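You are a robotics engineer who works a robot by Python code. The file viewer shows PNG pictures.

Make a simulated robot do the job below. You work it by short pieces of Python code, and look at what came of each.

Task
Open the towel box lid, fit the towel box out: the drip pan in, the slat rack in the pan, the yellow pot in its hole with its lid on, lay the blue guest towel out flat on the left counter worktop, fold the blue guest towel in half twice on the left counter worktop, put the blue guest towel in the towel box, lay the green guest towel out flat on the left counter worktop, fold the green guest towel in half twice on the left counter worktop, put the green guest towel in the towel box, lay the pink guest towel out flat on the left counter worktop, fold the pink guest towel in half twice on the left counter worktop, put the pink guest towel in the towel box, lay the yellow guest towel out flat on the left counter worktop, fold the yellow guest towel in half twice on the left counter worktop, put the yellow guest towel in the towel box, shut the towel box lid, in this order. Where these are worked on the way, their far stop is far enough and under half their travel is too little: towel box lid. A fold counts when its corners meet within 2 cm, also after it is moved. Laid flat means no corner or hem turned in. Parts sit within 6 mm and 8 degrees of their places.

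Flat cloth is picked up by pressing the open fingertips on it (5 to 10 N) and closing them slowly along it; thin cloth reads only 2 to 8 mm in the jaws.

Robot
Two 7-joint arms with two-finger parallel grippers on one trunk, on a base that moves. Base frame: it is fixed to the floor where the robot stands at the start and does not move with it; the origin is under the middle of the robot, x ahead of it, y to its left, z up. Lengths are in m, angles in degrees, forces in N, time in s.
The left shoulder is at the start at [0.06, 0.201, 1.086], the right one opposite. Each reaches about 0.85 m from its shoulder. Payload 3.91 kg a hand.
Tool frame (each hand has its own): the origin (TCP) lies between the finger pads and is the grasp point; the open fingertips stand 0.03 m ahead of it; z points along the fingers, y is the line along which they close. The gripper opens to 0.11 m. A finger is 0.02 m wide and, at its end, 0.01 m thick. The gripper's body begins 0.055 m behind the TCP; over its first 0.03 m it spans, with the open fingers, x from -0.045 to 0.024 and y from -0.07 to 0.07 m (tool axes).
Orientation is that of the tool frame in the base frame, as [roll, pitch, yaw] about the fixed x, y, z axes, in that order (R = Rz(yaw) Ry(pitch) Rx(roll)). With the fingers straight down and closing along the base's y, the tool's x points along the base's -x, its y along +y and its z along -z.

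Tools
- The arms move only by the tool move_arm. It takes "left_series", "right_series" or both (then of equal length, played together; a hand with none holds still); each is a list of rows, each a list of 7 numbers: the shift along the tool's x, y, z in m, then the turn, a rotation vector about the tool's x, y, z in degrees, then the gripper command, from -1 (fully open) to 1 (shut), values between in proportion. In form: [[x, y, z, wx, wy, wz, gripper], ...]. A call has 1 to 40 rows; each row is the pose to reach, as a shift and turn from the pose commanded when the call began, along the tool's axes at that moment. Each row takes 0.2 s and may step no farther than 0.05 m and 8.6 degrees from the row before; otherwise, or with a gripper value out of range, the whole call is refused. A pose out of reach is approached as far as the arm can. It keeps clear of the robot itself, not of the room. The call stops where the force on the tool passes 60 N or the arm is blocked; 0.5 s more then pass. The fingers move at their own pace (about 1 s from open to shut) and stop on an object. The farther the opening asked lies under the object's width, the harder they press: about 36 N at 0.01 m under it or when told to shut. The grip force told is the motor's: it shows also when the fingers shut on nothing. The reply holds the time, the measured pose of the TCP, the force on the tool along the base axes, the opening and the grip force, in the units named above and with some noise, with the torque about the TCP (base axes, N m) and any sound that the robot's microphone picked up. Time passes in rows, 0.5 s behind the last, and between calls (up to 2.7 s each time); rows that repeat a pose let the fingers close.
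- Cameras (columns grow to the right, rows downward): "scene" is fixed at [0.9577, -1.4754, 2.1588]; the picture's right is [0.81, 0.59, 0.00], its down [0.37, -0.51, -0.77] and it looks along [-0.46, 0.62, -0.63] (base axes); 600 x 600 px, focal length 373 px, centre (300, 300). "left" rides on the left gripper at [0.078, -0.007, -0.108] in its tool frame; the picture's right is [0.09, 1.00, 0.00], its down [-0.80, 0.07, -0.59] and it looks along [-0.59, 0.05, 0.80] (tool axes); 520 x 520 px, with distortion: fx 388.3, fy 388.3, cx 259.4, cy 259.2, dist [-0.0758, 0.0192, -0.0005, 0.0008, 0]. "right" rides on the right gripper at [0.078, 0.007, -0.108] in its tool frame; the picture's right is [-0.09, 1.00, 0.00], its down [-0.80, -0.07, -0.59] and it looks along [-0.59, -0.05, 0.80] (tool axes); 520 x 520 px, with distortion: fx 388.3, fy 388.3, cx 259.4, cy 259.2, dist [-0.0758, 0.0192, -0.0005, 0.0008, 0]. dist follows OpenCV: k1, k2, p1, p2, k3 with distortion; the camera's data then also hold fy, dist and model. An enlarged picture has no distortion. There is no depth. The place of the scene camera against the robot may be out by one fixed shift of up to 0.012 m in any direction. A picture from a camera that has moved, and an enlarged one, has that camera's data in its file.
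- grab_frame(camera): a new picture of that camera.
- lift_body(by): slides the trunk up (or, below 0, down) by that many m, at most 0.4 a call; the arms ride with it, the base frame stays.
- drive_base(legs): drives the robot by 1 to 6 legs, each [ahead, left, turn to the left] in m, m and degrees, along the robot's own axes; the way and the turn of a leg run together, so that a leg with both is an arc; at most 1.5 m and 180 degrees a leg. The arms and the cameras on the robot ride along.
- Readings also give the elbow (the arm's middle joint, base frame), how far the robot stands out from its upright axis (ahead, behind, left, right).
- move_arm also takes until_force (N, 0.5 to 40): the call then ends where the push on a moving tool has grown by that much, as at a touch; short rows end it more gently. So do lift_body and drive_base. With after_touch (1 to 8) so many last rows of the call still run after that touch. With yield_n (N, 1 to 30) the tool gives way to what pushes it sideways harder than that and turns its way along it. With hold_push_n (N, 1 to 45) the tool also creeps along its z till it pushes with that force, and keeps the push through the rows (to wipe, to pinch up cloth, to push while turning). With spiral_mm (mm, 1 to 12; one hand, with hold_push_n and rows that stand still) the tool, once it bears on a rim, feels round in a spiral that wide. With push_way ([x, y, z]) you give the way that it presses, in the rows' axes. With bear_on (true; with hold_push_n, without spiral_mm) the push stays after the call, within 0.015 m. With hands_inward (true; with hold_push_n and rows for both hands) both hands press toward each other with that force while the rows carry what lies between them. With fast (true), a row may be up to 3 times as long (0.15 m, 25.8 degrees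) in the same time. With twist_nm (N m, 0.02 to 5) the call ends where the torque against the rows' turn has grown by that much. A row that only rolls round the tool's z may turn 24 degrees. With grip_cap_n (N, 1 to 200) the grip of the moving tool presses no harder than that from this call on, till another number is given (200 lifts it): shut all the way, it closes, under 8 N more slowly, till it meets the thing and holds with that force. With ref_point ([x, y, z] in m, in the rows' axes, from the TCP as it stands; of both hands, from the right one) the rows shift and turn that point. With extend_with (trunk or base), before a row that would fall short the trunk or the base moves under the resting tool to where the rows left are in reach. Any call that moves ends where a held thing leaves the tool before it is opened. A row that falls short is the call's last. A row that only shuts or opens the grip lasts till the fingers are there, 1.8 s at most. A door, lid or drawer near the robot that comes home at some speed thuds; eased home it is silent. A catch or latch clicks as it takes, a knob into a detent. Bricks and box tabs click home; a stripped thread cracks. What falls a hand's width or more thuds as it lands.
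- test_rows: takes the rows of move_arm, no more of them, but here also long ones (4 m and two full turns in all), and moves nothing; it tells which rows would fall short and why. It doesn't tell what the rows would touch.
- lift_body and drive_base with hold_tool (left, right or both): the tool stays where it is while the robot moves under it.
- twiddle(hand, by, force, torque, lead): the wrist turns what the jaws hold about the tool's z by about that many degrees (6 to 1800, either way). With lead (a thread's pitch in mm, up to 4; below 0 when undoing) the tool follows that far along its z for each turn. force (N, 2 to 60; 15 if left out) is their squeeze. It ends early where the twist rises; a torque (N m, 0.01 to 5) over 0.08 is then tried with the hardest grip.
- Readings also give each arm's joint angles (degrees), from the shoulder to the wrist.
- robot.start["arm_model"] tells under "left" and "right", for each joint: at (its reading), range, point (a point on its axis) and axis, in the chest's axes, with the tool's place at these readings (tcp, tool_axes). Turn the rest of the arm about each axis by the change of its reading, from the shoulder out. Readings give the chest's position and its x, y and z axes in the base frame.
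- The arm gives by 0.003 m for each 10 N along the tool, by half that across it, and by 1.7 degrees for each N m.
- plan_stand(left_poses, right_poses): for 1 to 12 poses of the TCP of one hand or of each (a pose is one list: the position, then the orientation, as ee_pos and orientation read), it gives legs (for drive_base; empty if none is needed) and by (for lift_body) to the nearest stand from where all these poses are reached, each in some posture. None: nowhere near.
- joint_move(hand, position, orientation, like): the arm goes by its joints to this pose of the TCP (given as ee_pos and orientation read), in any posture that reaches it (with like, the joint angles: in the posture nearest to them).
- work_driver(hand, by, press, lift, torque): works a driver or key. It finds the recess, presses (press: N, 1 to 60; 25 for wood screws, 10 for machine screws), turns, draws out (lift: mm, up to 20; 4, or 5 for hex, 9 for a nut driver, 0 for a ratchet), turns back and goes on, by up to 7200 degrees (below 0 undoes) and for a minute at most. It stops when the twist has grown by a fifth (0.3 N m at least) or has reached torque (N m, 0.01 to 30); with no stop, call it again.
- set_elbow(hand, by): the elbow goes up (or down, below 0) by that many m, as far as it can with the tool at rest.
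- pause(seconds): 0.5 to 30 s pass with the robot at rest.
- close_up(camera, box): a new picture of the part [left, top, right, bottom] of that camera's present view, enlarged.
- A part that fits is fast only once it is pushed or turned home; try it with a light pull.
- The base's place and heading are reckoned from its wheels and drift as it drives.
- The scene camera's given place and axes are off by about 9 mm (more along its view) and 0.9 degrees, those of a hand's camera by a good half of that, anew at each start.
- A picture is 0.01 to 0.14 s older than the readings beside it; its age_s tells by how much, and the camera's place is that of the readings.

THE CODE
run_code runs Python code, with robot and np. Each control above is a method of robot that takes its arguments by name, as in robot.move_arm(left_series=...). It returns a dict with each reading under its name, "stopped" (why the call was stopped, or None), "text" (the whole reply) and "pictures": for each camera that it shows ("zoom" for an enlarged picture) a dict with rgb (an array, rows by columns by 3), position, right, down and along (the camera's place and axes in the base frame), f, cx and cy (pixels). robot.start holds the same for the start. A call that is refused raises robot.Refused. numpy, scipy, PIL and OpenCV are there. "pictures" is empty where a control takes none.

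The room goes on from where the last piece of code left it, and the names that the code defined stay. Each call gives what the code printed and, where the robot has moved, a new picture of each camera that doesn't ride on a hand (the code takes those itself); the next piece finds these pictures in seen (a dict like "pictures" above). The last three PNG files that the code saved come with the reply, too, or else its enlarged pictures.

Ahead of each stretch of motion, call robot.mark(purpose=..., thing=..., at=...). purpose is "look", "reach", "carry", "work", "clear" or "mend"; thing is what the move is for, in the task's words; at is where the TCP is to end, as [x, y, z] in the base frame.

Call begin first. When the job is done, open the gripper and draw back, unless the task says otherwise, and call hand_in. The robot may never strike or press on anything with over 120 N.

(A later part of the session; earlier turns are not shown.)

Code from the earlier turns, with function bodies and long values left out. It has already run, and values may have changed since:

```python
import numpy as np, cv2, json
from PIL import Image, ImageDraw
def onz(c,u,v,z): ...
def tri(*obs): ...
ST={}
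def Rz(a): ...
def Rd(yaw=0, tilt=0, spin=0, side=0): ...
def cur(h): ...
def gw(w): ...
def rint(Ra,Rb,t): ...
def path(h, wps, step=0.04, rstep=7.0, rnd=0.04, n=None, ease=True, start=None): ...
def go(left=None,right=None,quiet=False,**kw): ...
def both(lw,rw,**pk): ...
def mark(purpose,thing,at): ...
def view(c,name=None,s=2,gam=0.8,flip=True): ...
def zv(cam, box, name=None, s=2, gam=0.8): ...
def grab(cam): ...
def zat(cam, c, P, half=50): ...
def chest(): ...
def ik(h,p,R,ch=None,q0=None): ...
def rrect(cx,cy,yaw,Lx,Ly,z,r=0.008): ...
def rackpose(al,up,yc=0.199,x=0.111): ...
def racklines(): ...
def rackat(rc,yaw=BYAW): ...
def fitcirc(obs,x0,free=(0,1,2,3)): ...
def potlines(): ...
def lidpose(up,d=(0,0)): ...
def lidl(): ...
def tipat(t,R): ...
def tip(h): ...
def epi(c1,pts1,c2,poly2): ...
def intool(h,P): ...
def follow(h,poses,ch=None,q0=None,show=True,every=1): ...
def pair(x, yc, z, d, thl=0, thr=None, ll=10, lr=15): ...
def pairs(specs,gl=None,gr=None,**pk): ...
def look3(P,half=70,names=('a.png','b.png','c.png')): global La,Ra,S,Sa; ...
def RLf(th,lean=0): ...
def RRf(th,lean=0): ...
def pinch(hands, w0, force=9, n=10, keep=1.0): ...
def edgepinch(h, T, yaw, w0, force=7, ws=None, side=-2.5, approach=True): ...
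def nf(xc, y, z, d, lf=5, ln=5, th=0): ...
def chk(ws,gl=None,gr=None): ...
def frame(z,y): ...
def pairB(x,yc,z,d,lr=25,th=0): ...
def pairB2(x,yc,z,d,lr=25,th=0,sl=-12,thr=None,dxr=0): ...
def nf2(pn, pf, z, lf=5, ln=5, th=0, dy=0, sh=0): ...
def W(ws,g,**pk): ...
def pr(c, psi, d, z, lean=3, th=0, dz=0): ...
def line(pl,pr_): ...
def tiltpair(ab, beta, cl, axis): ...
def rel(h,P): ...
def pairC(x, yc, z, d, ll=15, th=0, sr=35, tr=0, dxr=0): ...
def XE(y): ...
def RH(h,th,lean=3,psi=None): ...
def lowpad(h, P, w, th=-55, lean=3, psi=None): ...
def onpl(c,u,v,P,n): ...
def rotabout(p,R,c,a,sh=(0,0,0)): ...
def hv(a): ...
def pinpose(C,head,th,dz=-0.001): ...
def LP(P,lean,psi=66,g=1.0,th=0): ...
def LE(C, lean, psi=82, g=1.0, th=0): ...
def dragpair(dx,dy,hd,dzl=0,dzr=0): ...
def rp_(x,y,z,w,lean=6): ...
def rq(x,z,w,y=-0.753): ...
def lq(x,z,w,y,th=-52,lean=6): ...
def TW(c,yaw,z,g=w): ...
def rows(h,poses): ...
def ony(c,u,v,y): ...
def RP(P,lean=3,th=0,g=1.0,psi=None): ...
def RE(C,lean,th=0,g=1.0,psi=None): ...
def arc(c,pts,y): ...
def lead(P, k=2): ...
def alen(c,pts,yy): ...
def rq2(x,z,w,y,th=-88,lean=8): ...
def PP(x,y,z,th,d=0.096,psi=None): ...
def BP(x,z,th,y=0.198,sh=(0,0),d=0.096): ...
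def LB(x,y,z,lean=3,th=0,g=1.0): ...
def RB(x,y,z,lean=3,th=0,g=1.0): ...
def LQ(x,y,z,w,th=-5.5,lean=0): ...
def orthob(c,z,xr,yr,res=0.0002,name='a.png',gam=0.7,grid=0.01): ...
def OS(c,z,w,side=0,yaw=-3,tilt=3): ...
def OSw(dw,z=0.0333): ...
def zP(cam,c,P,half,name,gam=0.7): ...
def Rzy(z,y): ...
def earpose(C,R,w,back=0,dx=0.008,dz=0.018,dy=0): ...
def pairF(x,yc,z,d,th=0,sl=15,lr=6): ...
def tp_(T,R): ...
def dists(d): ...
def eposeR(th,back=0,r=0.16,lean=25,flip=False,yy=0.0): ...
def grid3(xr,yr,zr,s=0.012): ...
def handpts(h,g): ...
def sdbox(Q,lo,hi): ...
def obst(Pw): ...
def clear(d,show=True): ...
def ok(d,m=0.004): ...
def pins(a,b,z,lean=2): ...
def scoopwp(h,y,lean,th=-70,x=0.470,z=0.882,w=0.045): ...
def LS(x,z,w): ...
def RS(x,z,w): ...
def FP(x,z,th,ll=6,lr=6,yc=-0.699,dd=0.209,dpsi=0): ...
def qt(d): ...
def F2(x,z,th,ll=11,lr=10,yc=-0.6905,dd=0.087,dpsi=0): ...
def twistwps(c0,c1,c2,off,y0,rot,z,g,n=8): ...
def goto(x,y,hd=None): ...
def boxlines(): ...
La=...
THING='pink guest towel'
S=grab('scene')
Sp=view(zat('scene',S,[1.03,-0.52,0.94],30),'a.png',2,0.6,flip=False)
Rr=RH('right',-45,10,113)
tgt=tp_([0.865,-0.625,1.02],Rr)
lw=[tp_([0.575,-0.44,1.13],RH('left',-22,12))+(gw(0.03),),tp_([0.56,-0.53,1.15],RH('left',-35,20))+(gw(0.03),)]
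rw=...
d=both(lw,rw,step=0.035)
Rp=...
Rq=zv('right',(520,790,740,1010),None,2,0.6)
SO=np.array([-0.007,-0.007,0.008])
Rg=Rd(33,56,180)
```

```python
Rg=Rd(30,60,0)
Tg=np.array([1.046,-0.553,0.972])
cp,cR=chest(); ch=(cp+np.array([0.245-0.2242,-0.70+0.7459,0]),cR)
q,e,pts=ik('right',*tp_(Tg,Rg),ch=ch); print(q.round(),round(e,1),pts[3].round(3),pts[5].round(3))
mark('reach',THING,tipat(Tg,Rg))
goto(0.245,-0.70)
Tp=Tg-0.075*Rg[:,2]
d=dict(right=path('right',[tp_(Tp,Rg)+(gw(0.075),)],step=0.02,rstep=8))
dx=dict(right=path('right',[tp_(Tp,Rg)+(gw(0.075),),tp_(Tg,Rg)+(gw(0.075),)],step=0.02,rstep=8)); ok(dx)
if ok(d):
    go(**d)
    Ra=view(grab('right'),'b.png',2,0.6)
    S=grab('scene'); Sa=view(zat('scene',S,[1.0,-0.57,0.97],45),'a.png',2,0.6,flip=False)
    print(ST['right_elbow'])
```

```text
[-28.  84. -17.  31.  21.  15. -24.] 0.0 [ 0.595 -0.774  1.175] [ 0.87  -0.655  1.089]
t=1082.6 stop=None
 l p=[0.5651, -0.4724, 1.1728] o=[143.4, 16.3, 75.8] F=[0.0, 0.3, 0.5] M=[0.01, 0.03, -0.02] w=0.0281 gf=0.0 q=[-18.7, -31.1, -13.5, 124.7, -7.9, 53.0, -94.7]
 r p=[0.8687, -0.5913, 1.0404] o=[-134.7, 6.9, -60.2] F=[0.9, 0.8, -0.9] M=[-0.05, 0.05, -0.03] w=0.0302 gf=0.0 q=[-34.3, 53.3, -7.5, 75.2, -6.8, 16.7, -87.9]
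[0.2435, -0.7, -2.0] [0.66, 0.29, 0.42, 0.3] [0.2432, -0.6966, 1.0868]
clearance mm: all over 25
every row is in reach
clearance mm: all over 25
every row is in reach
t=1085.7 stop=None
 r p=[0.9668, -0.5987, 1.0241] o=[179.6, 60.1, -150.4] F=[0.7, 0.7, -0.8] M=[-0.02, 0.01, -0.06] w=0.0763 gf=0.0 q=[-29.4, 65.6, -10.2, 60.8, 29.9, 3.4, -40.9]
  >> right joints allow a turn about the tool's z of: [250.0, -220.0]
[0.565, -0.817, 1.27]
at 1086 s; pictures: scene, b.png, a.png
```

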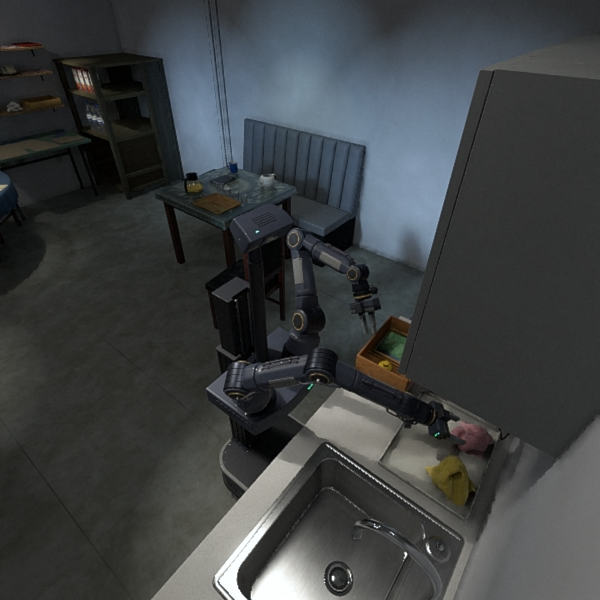

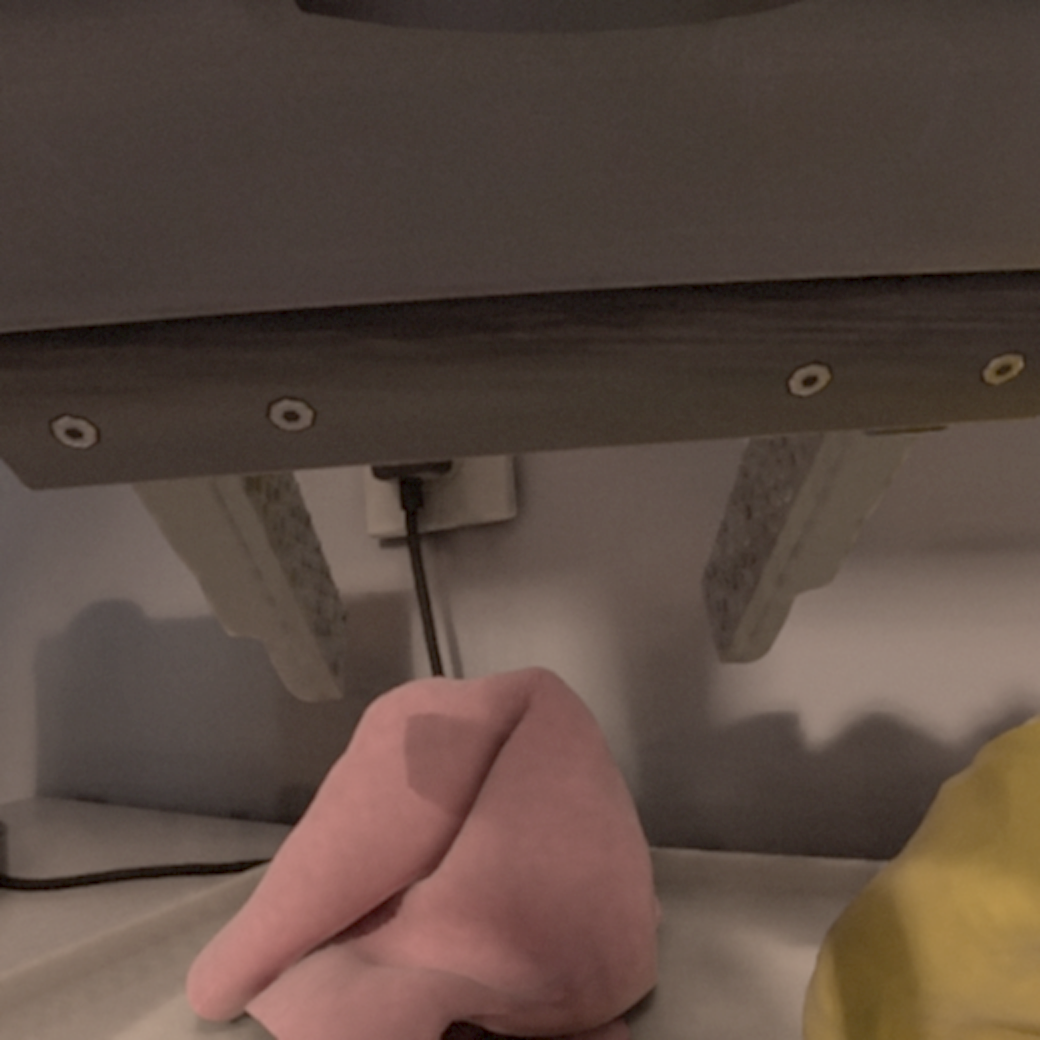

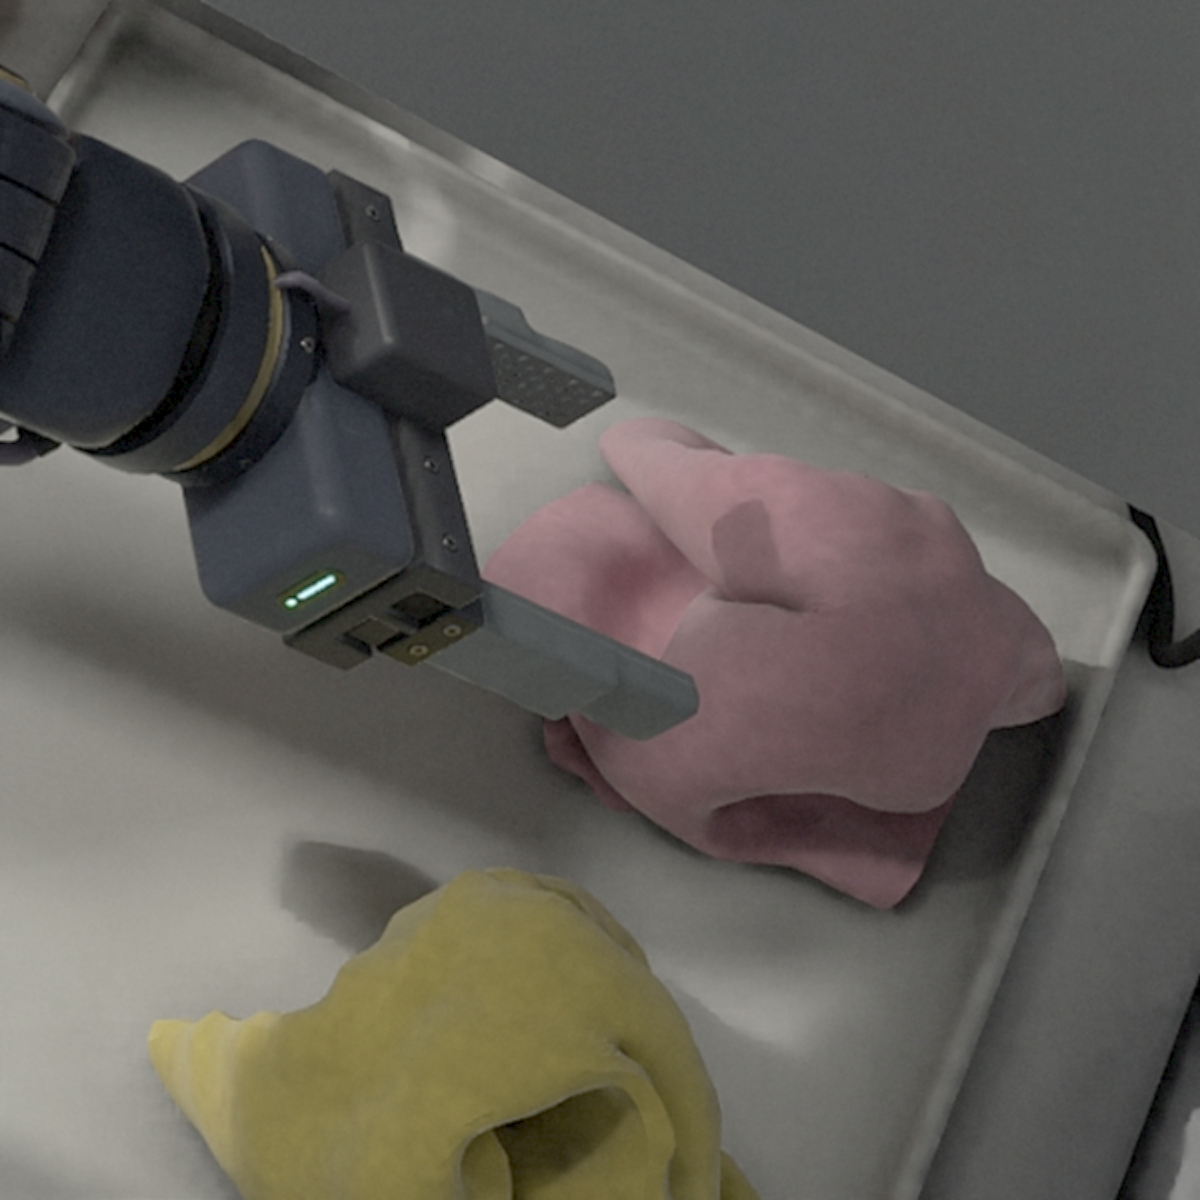

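```python
g5,e=tri((Rp,810,708),(Ra,530,700)); print(g5,e, tri((Rp,555,633),(Ra,425,880)), tri((Rp,362,452),(Ra,246,1010)), tri((Rp,355,665),(Ra,452,1022)))
hd=Rz(30)@np.array([1.,0,0])
for u,v in ((365,715),(420,680),(540,668),(600,725),(630,800),(320,790)):
    P=onpl(Ra,u,v,g5+0.012*hd,hd); print((u,v),P.round(3),(Rg.T@(P-Tg)*1000).round())
```

```text
[ 1.0329 -0.5609  0.9919] [0.0016, 0.0016] (array([ 1.023 , -0.5297,  0.9445]), [0.0009, 0.0009]) (array([ 0.9798, -0.5046,  0.9259]), [0.0017, 0.0017]) (array([ 0.9741, -0.5689,  0.937 ]), [0.001, 0.001])
(365, 715) [ 1.021 -0.516  0.989] [-13.  45. -12.]
(420, 680) [ 1.029 -0.53   0.998] [-21.  29. -16.]
(540, 668) [ 1.046 -0.56   0.998] [-21.  -6. -16.]
(600, 725) [ 1.054 -0.573  0.981] [ -6. -22.  -7.]
(630, 800) [ 1.057 -0.579  0.959] [ 13. -28.   4.]
(320, 790) [ 1.014 -0.504  0.97 ] [ 4. 59. -2.]
at 1086 s; pictures: none, as the robot has not moved
```

```python
Tg2=Tg+Rg@np.array([-0.003,0.011,0.003])
P1=path('right',[tp_(Tg2-0.04*Rg[:,2],Rg)+(gw(0.088),),tp_(Tg2,Rg)+(gw(0.088),)],step=0.018)
P1=[(p,R,gw(0.088)) for p,R,g in P1]
p,R=P1[-1][:2]
P2=[(p,R,gw(w_)) for w_ in (0.07,0.052,0.036,0.022,0.01)]+[(p,R,1.0)]*2
d=dict(right=P1+P2)
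if ok(d):
    mark('reach',THING,p); go(**d)
    Ra=view(grab('right'),'b.png',2,0.6)
    S=grab('scene'); Sa=view(zat('scene',S,[1.0,-0.57,0.97],45),'a.png',2,0.6,flip=False)
```

```text
clearance mm: all over 25
every row is in reach
t=1091.3 stop=None
 r p=[1.0214, -0.5545, 0.9886] o=[-179.9, 59.9, -149.9] F=[1.1, 0.4, -1.0] M=[0.01, 0.01, 0.01] w=0.0040 gf=35.9 q=[-31.2, 85.0, -24.7, 30.6, 31.5, 16.3, -27.6]
  >> right joints allow a turn about the tool's z of: [210.0, -180.0]
at 1091 s; pictures: scene, b.png, a.png
```

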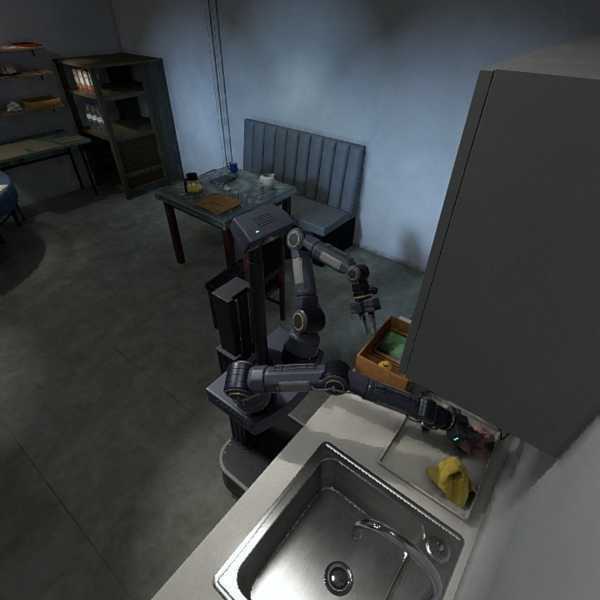

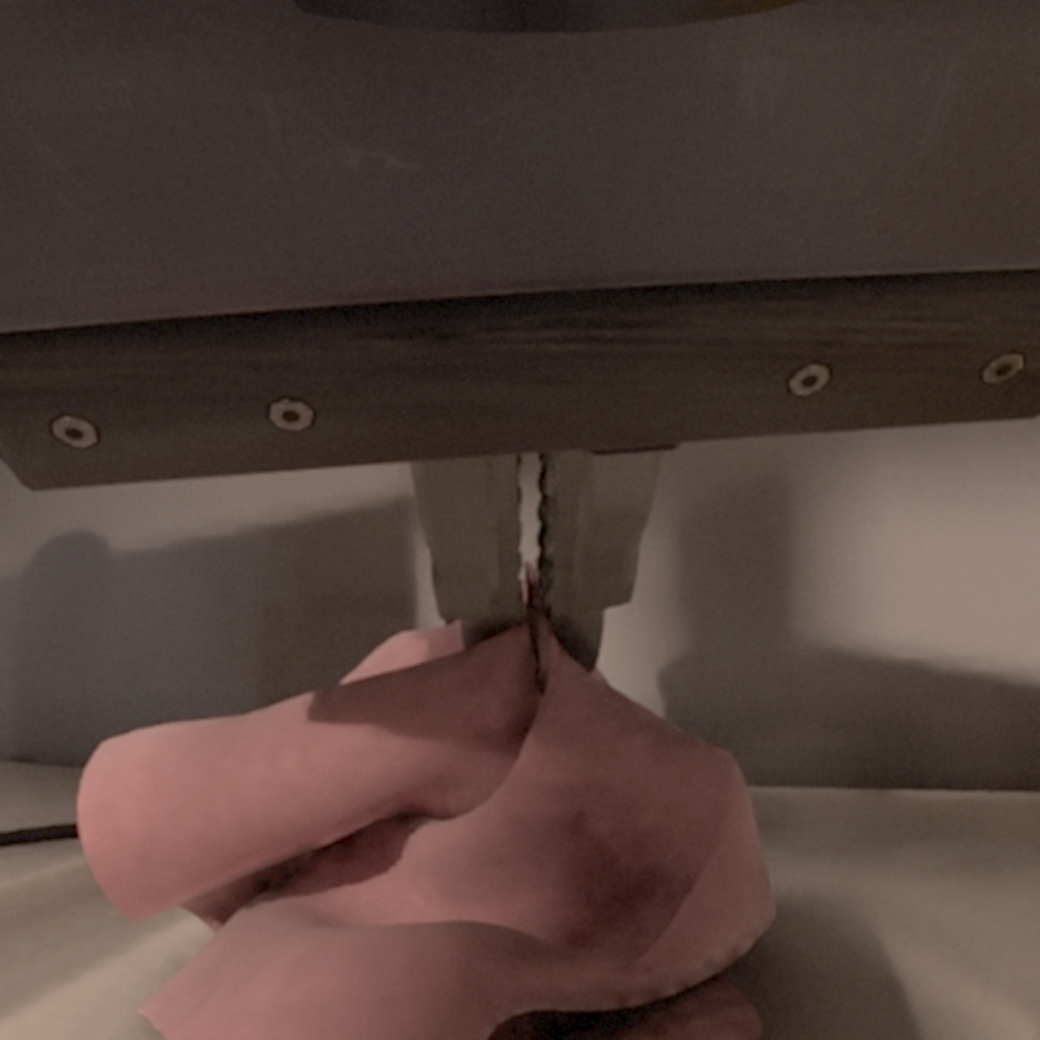

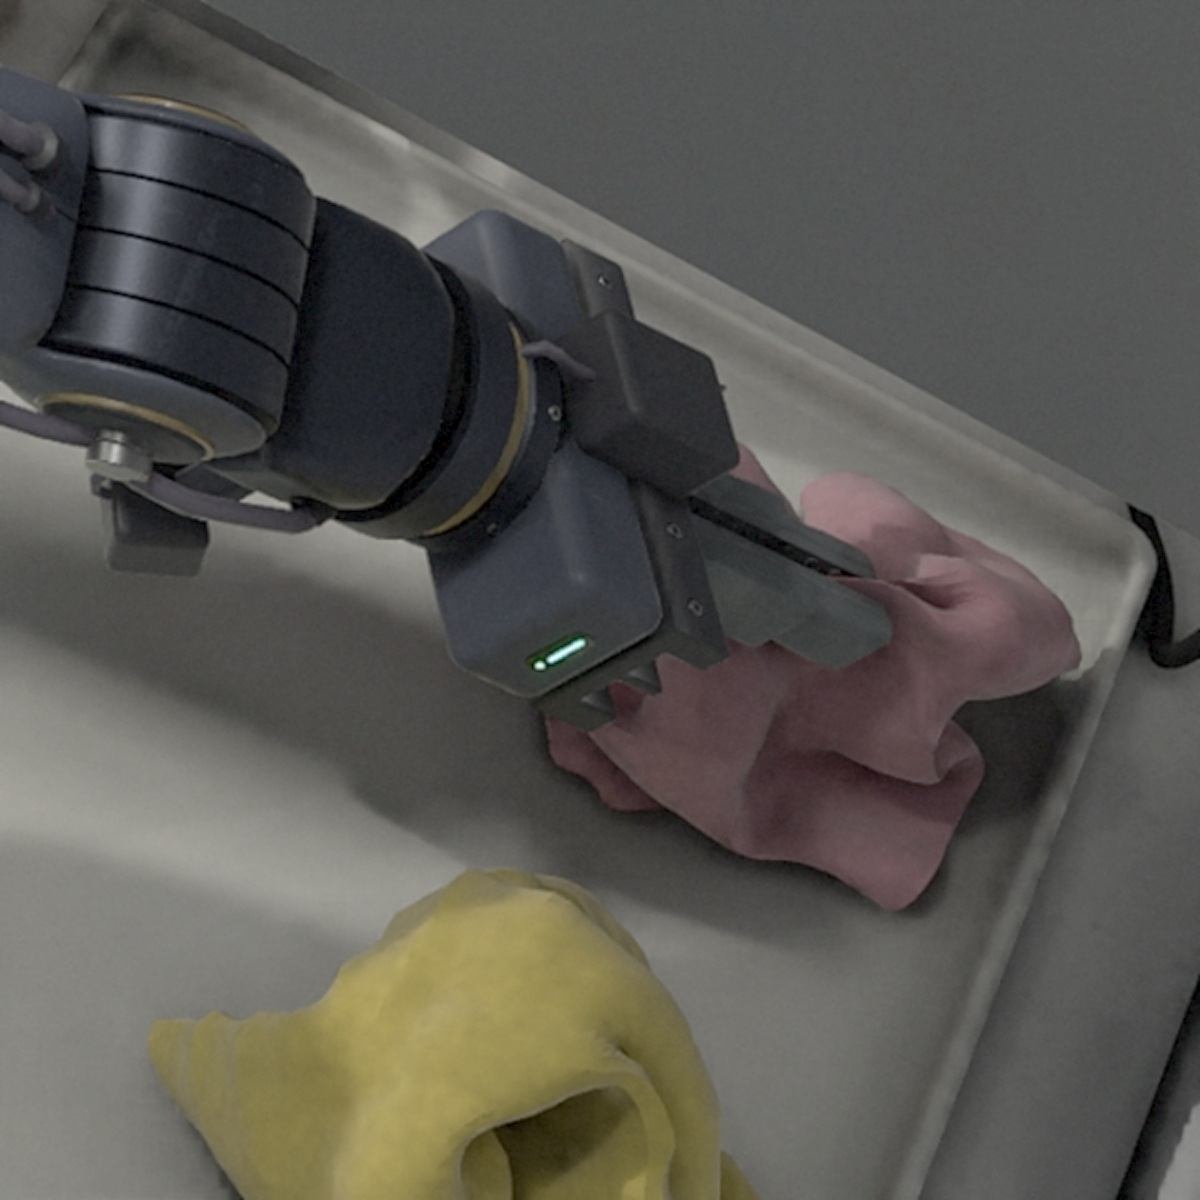

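```python
rw=[tp_([1.02,-0.548,1.04],Rd(30,62,0))+(1.0,),tp_([0.96,-0.575,1.16],Rd(26,62,0))+(1.0,),tp_([0.87,-0.68,1.25],Rd(18,58,0))+(1.0,),tp_([0.74,-0.76,1.275],Rd(10,50,0))+(1.0,)]
Rl=Rd(-45,62,0)
lw=[tp_([0.585,-0.50,1.16],rint(cur('left')[1],Rl,0.3))+(gw(0.03),),tp_([0.60,-0.56,1.17],rint(cur('left')[1],Rl,0.7))+(gw(0.03),),tp_([0.615,-0.615,1.17],Rl)+(gw(0.03),)]
d=both(lw,rw,step=0.028,rstep=7)
print(len(d['left']))
if ok(d):
    mark('carry',THING,d['right'][-1][0]); go(**d)
    look3([0.74,-0.76,1.17],65)
    print(ST['left_elbow'],ST['right_elbow'])
```

```text
20
clearance mm: all over 25
every row is in reach
t=1096.4 stop=None
 l p=[0.5972, -0.5954, 1.1838] o=[-180.0, 62.1, 135.2] F=[0.0, 0.6, 0.6] M=[0.01, 0.04, -0.04] w=0.0281 gf=0.1 q=[-22.6, -22.5, -7.9, 134.6, 28.9, 22.1, -59.6]
 r p=[0.7177, -0.7645, 1.2937] o=[179.9, 49.8, -170.2] F=[1.3, 0.5, -0.8] M=[-0.05, 0.09, 0.0] w=0.0040 gf=36.5 q=[-103.9, 29.5, -90.0, 93.3, 9.5, 41.7, 0.8]
  >> left joints allow a turn about the tool's z of: [200.0, -270.0] | right joints allow a turn about the tool's z of: [60.0, -200.0]
[0.195, -0.341, 1.363] [0.256, -0.849, 1.418]
at 1097 s; pictures: scene, a.png, b.png, c.png
```

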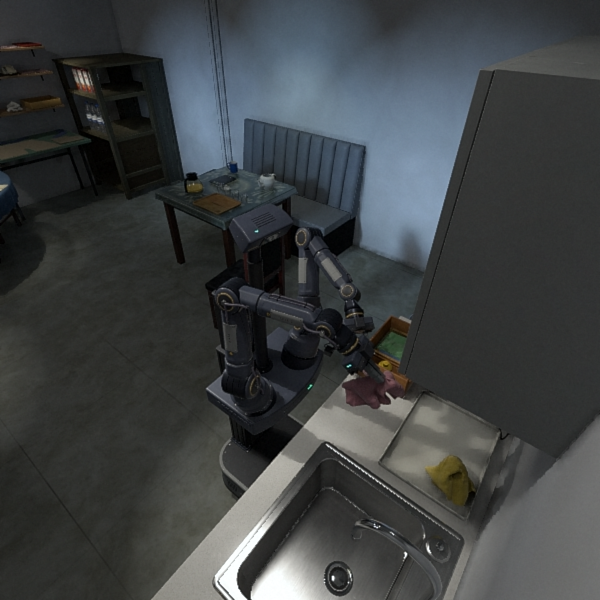

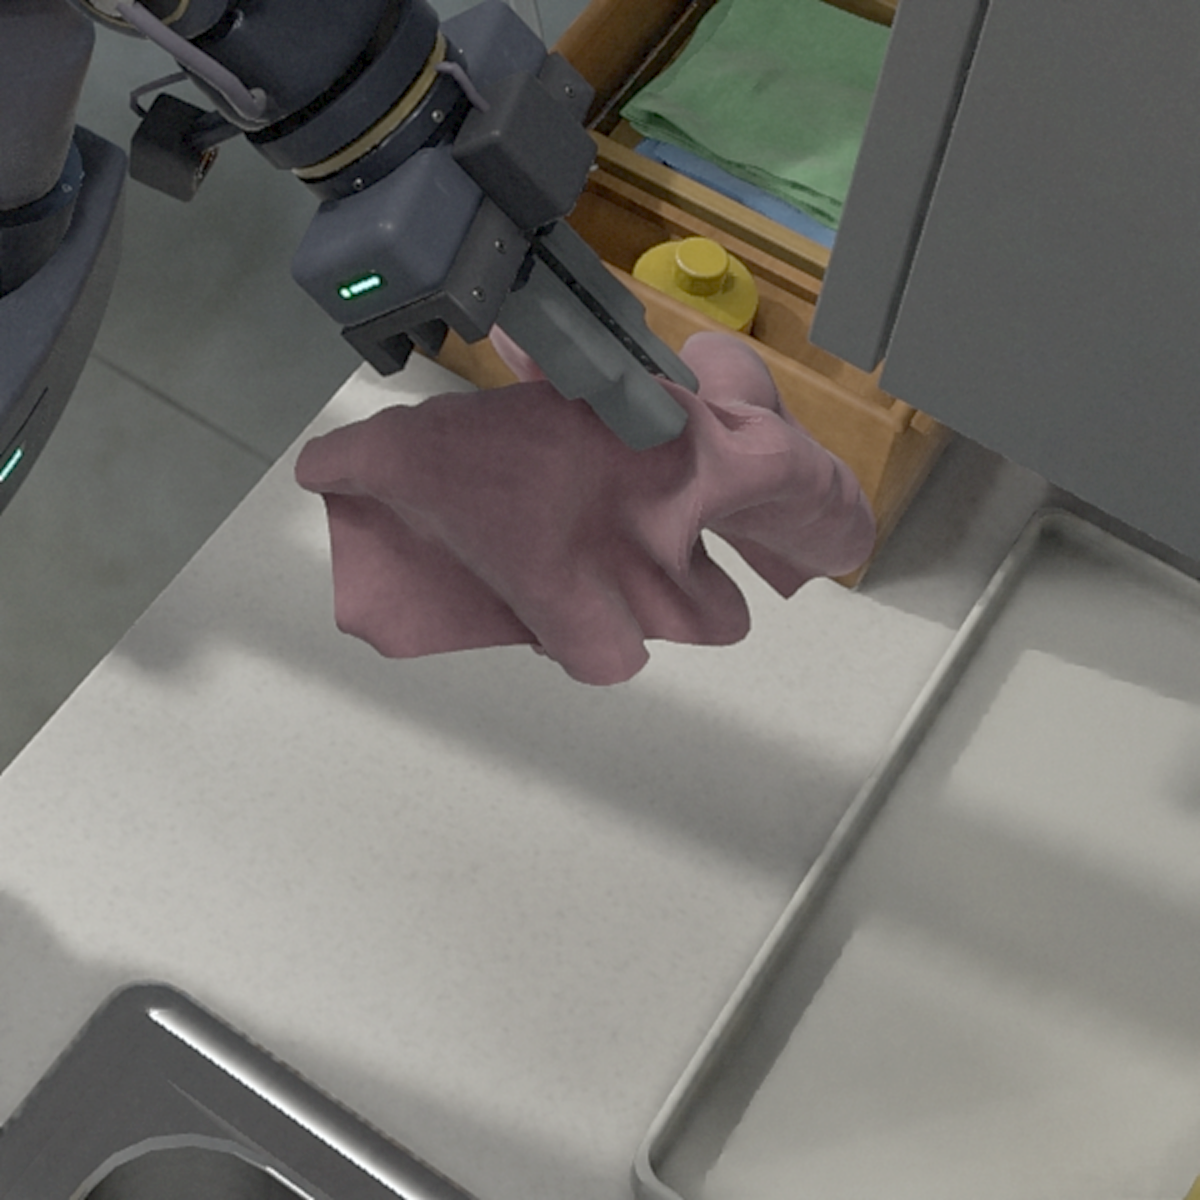

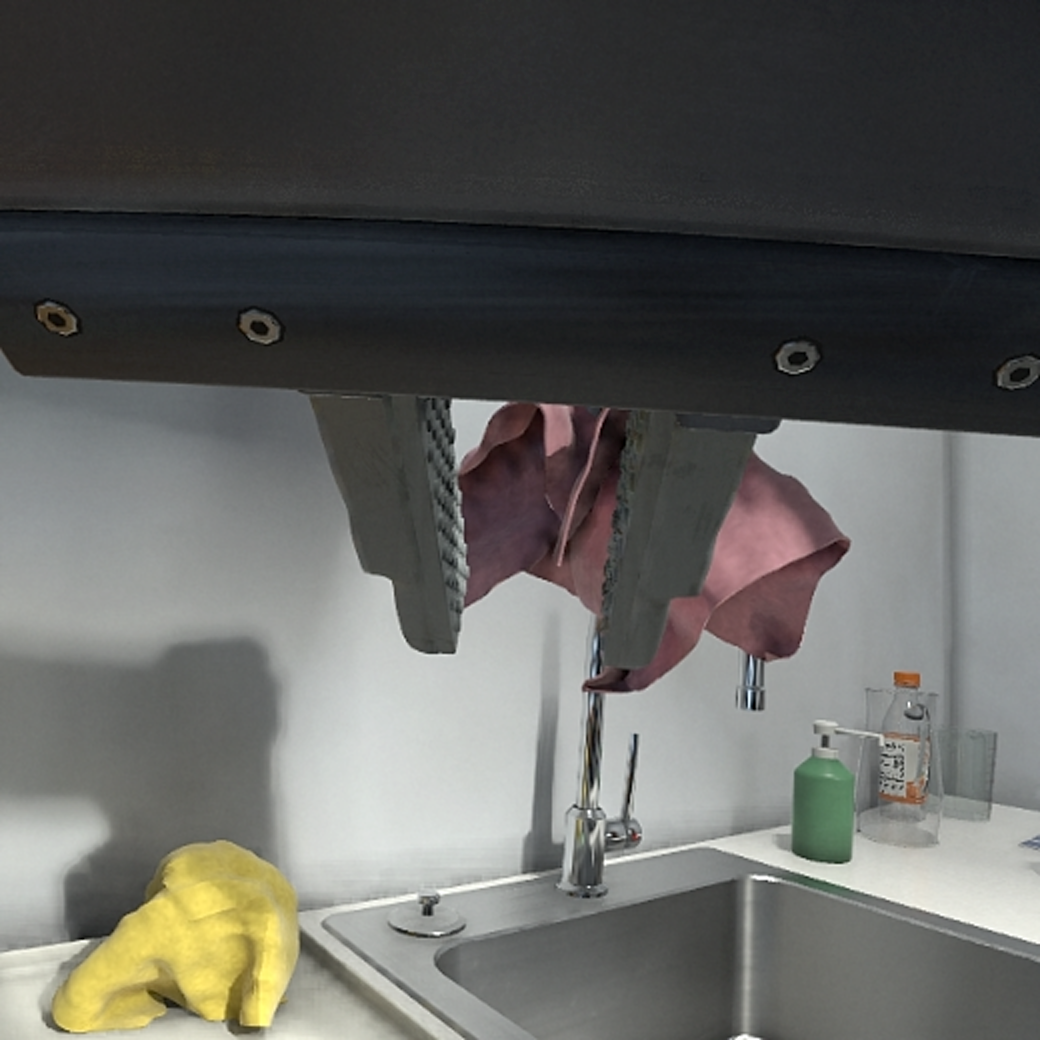

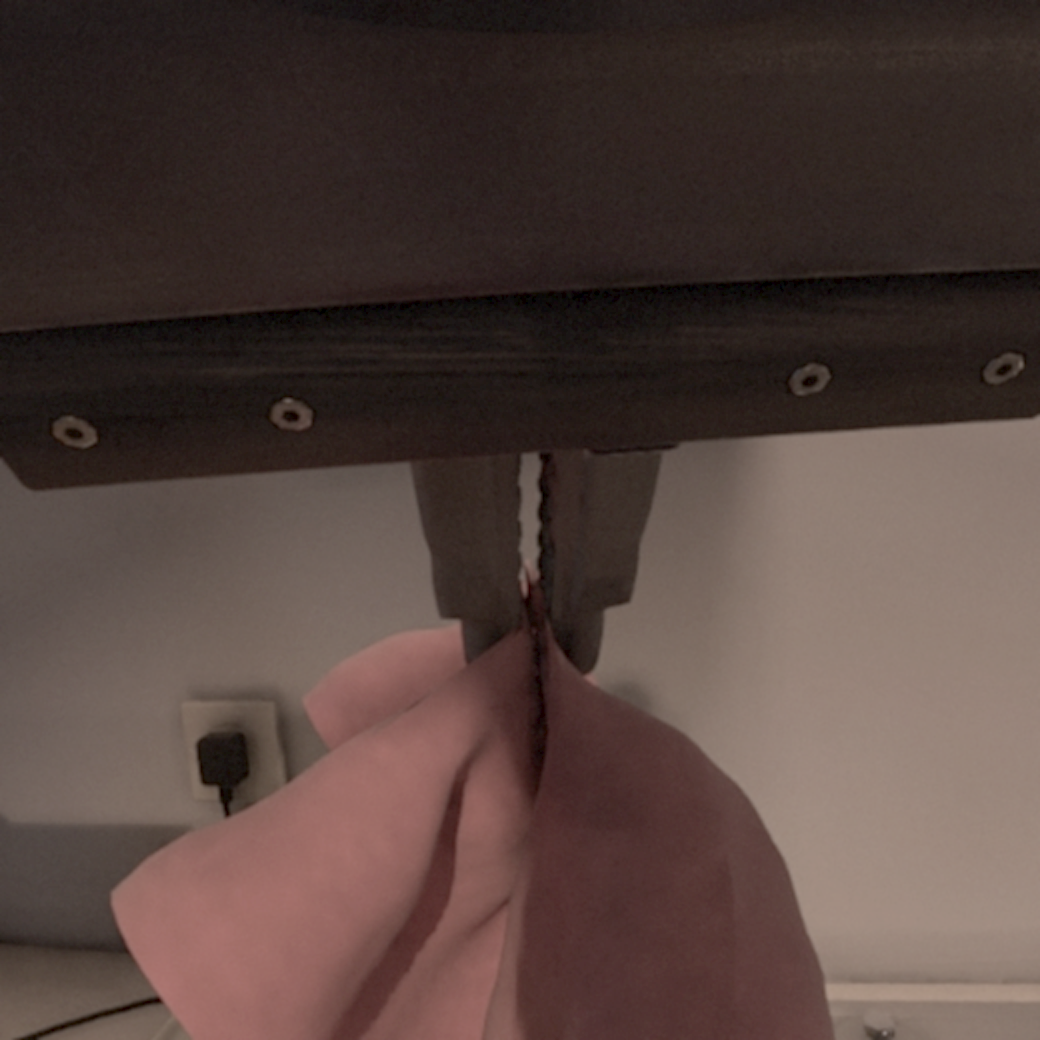

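```python
Lz=zv('left',(400,390,720,710),'a.png',2,0.7)
Lz2=zv('left',(560,420,880,740),'b.png',2,0.7)
Sz=view(zat('scene',S,[0.73,-0.75,1.22],36),'c.png',2,0.6,flip=False)
print(tri((La,848,541),(Sa,298,470)), tri((La,795,655),(Sa,340,625)),tri((La,760,658),(Sa,390,657)))
```

```text
(array([ 0.6406, -0.8044,  1.2123]), [0.0039, 0.0039]) (array([ 0.6699, -0.8187,  1.1657]), [0.0041, 0.0041]) (array([ 0.6884, -0.8191,  1.1635]), [0.0053, 0.0053])
at 1097 s; pictures: a.png, b.png, c.png
```

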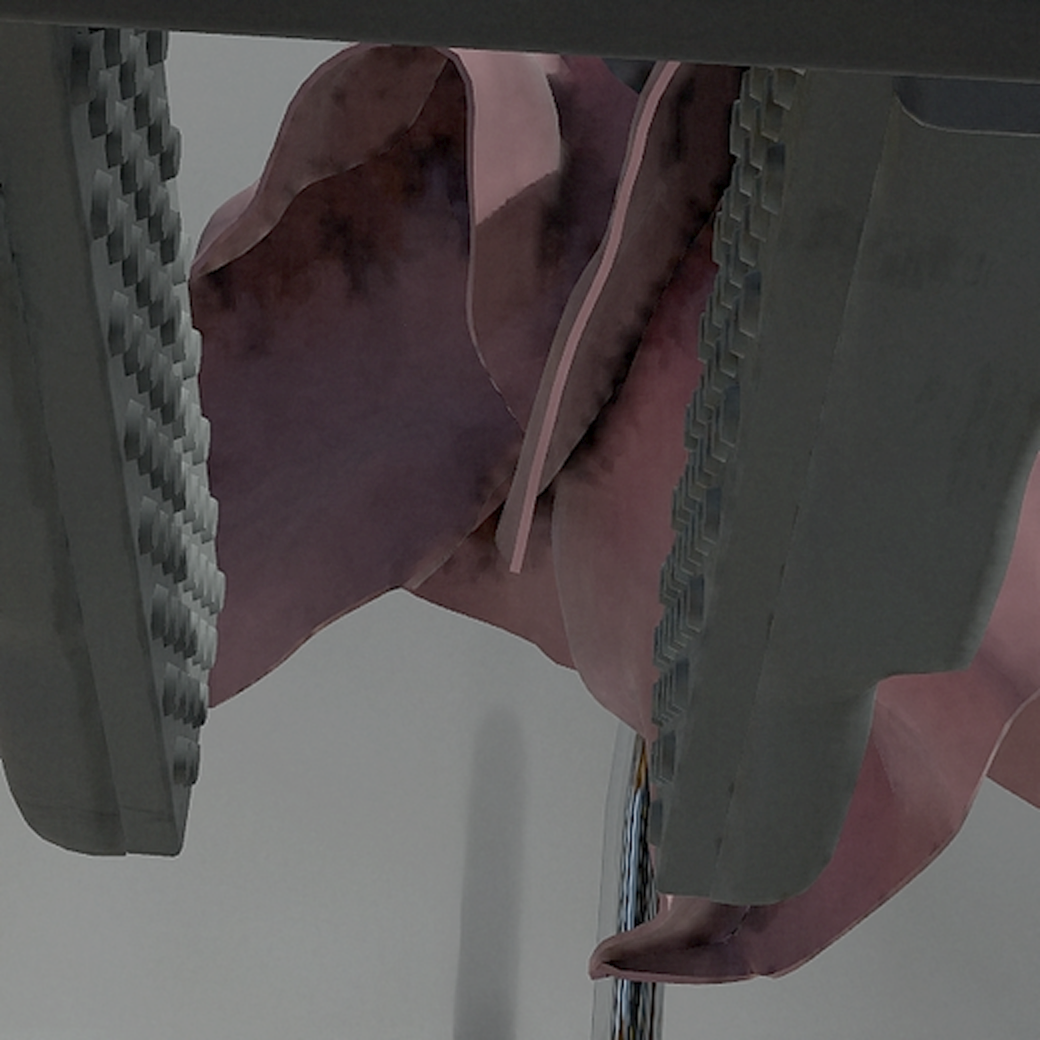

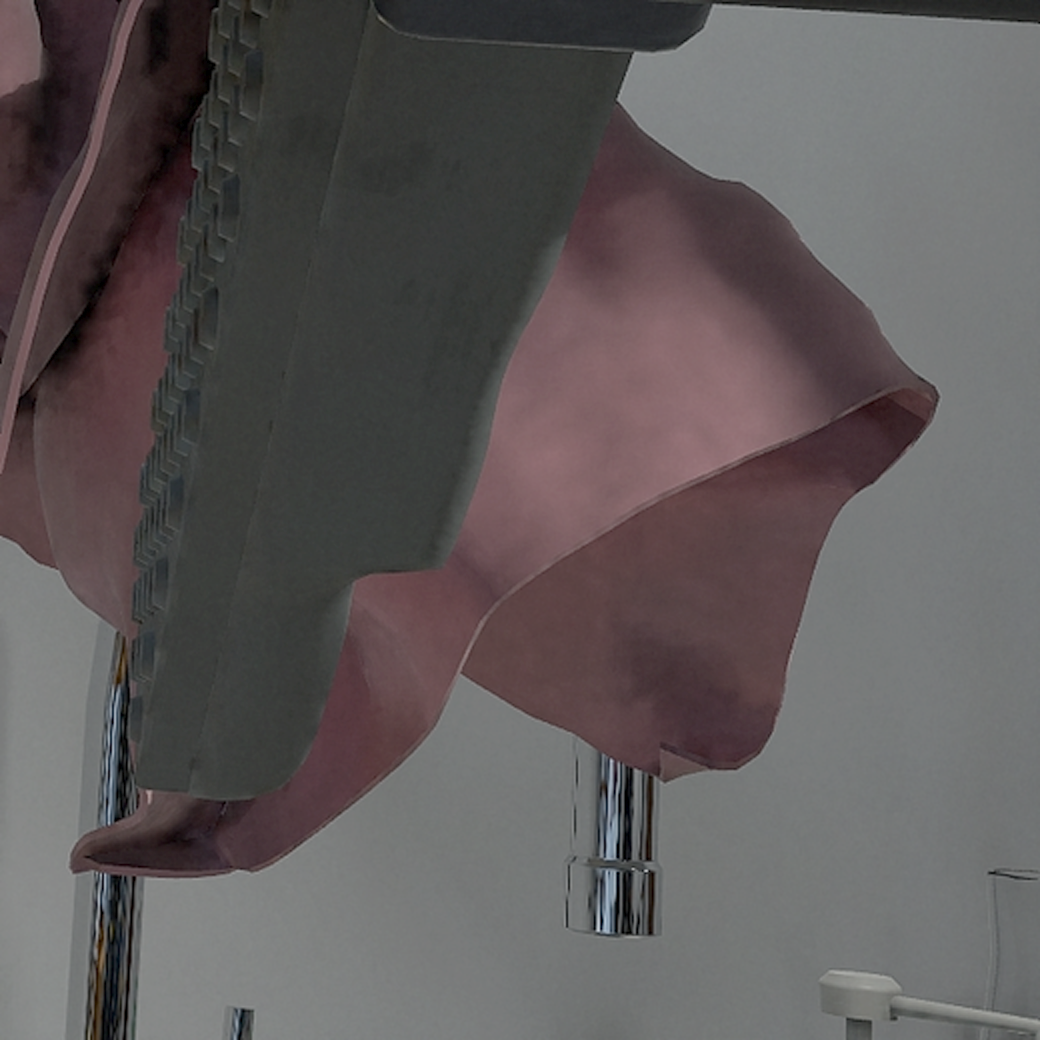

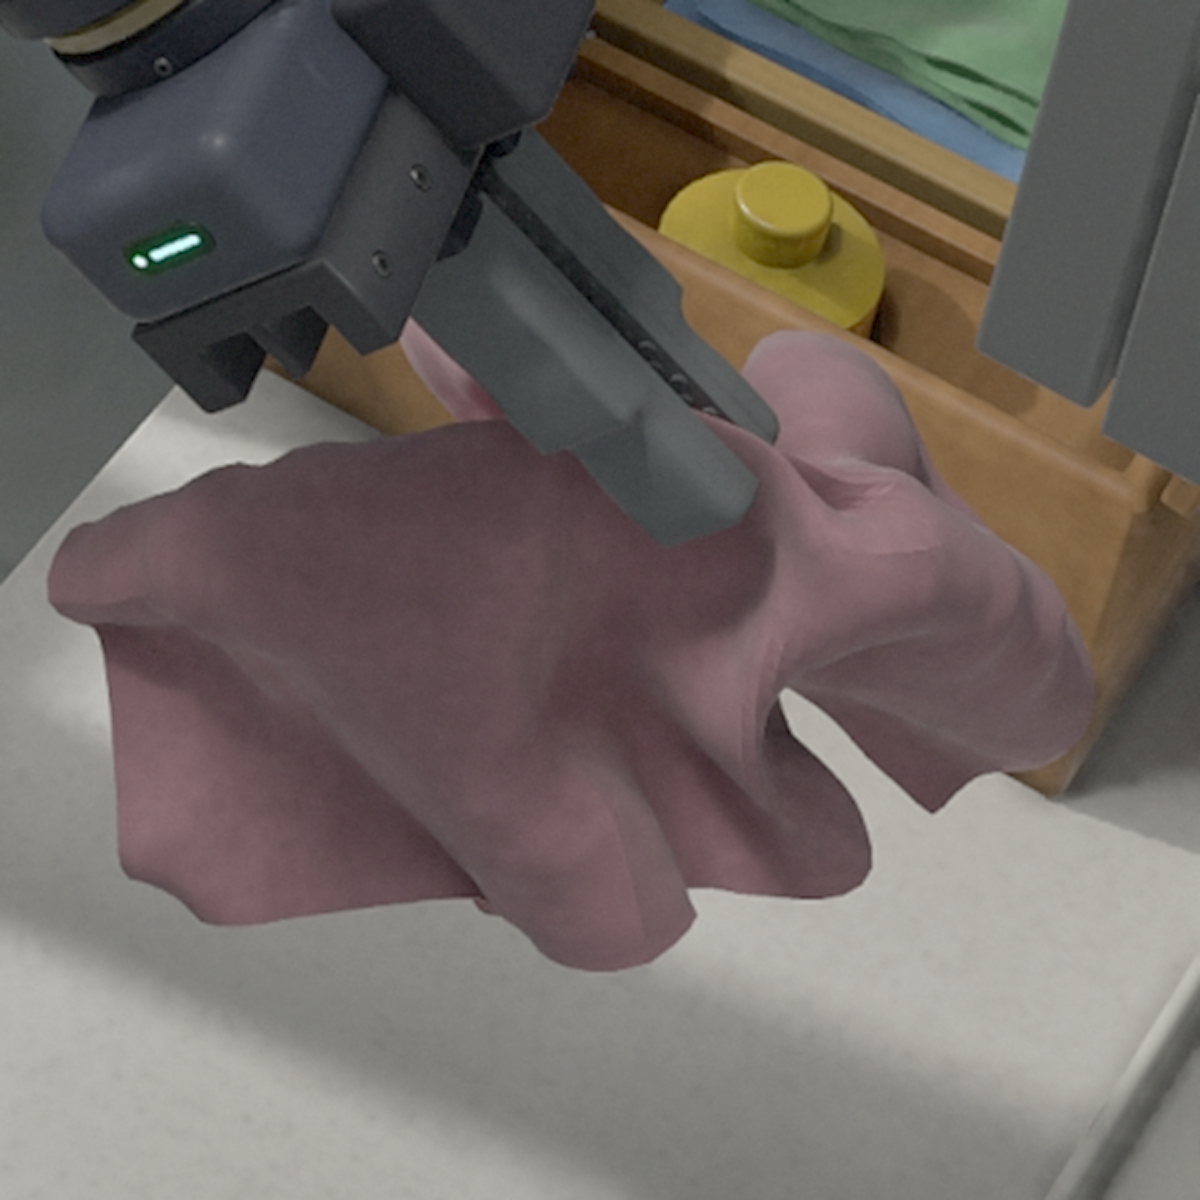

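```python
o=epi(Ra,[(113,905),(130,945),(160,995),(188,1036)],La,[(607,408),(598,430),(587,470),(572,505),(565,540),(560,565)])
for dist in (0.20,0.22,0.24):
    o_=np.array(Lz['position']); dv=onz(Lz,517,572,1.25)-o_; dv/=np.linalg.norm(dv); print(dist,(o_+dv*dist).round(4))
print(La['position'])
```

```text
(113, 905) [607. 408.] [ 0.6801 -0.7036  1.249 ] [0.0013, 0.0013]
(130, 945) [601. 422.] [ 0.6817 -0.7037  1.2429] [0.0, 0.0]
(160, 995) [591. 455.] [ 0.6862 -0.7043  1.2314] [0.0, 0.0]
(188, 1036) [580. 486.] [ 0.691  -0.7049  1.2206] [0.0, 0.0]
0.2 [ 0.6399 -0.6454  1.1842]
0.22 [ 0.6539 -0.6595  1.186 ]
0.24 [ 0.668  -0.6736  1.1877]
[ 0.4993 -0.5042  1.1667]
at 1097 s; pictures: none, as the robot has not moved
```

```python
def Rzx(z,x):
    z=np.array(z,float); z/=np.linalg.norm(z); x=np.array(x,float); x=x-z*(x@z); x/=np.linalg.norm(x); return np.stack([x,np.cross(z,x),z],1)
C1=np.array([0.700,-0.706,1.192]); Lz0=Lz; La0=La
Re=Rzx([0.707,-0.707,0.03],[0.02,-0.0024,-0.057]); print(Re.round(3))
d=dict(left=path('left',[earpose(C1,Re,0.024,0.055)],step=0.02,rstep=7))
dx=dict(left=path('left',[earpose(C1,Re,0.024,0.055),earpose(C1,Re,0.024,0)],step=0.02,rstep=7),right=[cur('right')+(1.0,)])
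if ok(dx):
    mark('reach',THING,earpose(C1,Re,0.024,0)[0]); go(**d)
    La=view(grab('left'),'b.png',2,0.7); Lz=zv('left',(380,480,760,860),'a.png',2,0.7)
```

```text
[[ 0.17   0.687  0.707]
 [ 0.129  0.696 -0.707]
 [-0.977  0.212  0.03 ]]
clearance mm: all over 25
every row is in reach
t=1098.6 stop=None
 l p=[0.6526, -0.6595, 1.1978] o=[81.5, 77.5, 36.7] F=[-0.1, 1.3, 0.8] M=[0.09, 0.07, -0.1] w=0.0248 gf=0.0 q=[-116.0, -47.1, -78.9, 139.9, 16.8, -31.4, -87.1]
  >> left joints allow a turn about the tool's z of: [170.0, -310.0]
at 1099 s; pictures: scene, b.png, a.png
```

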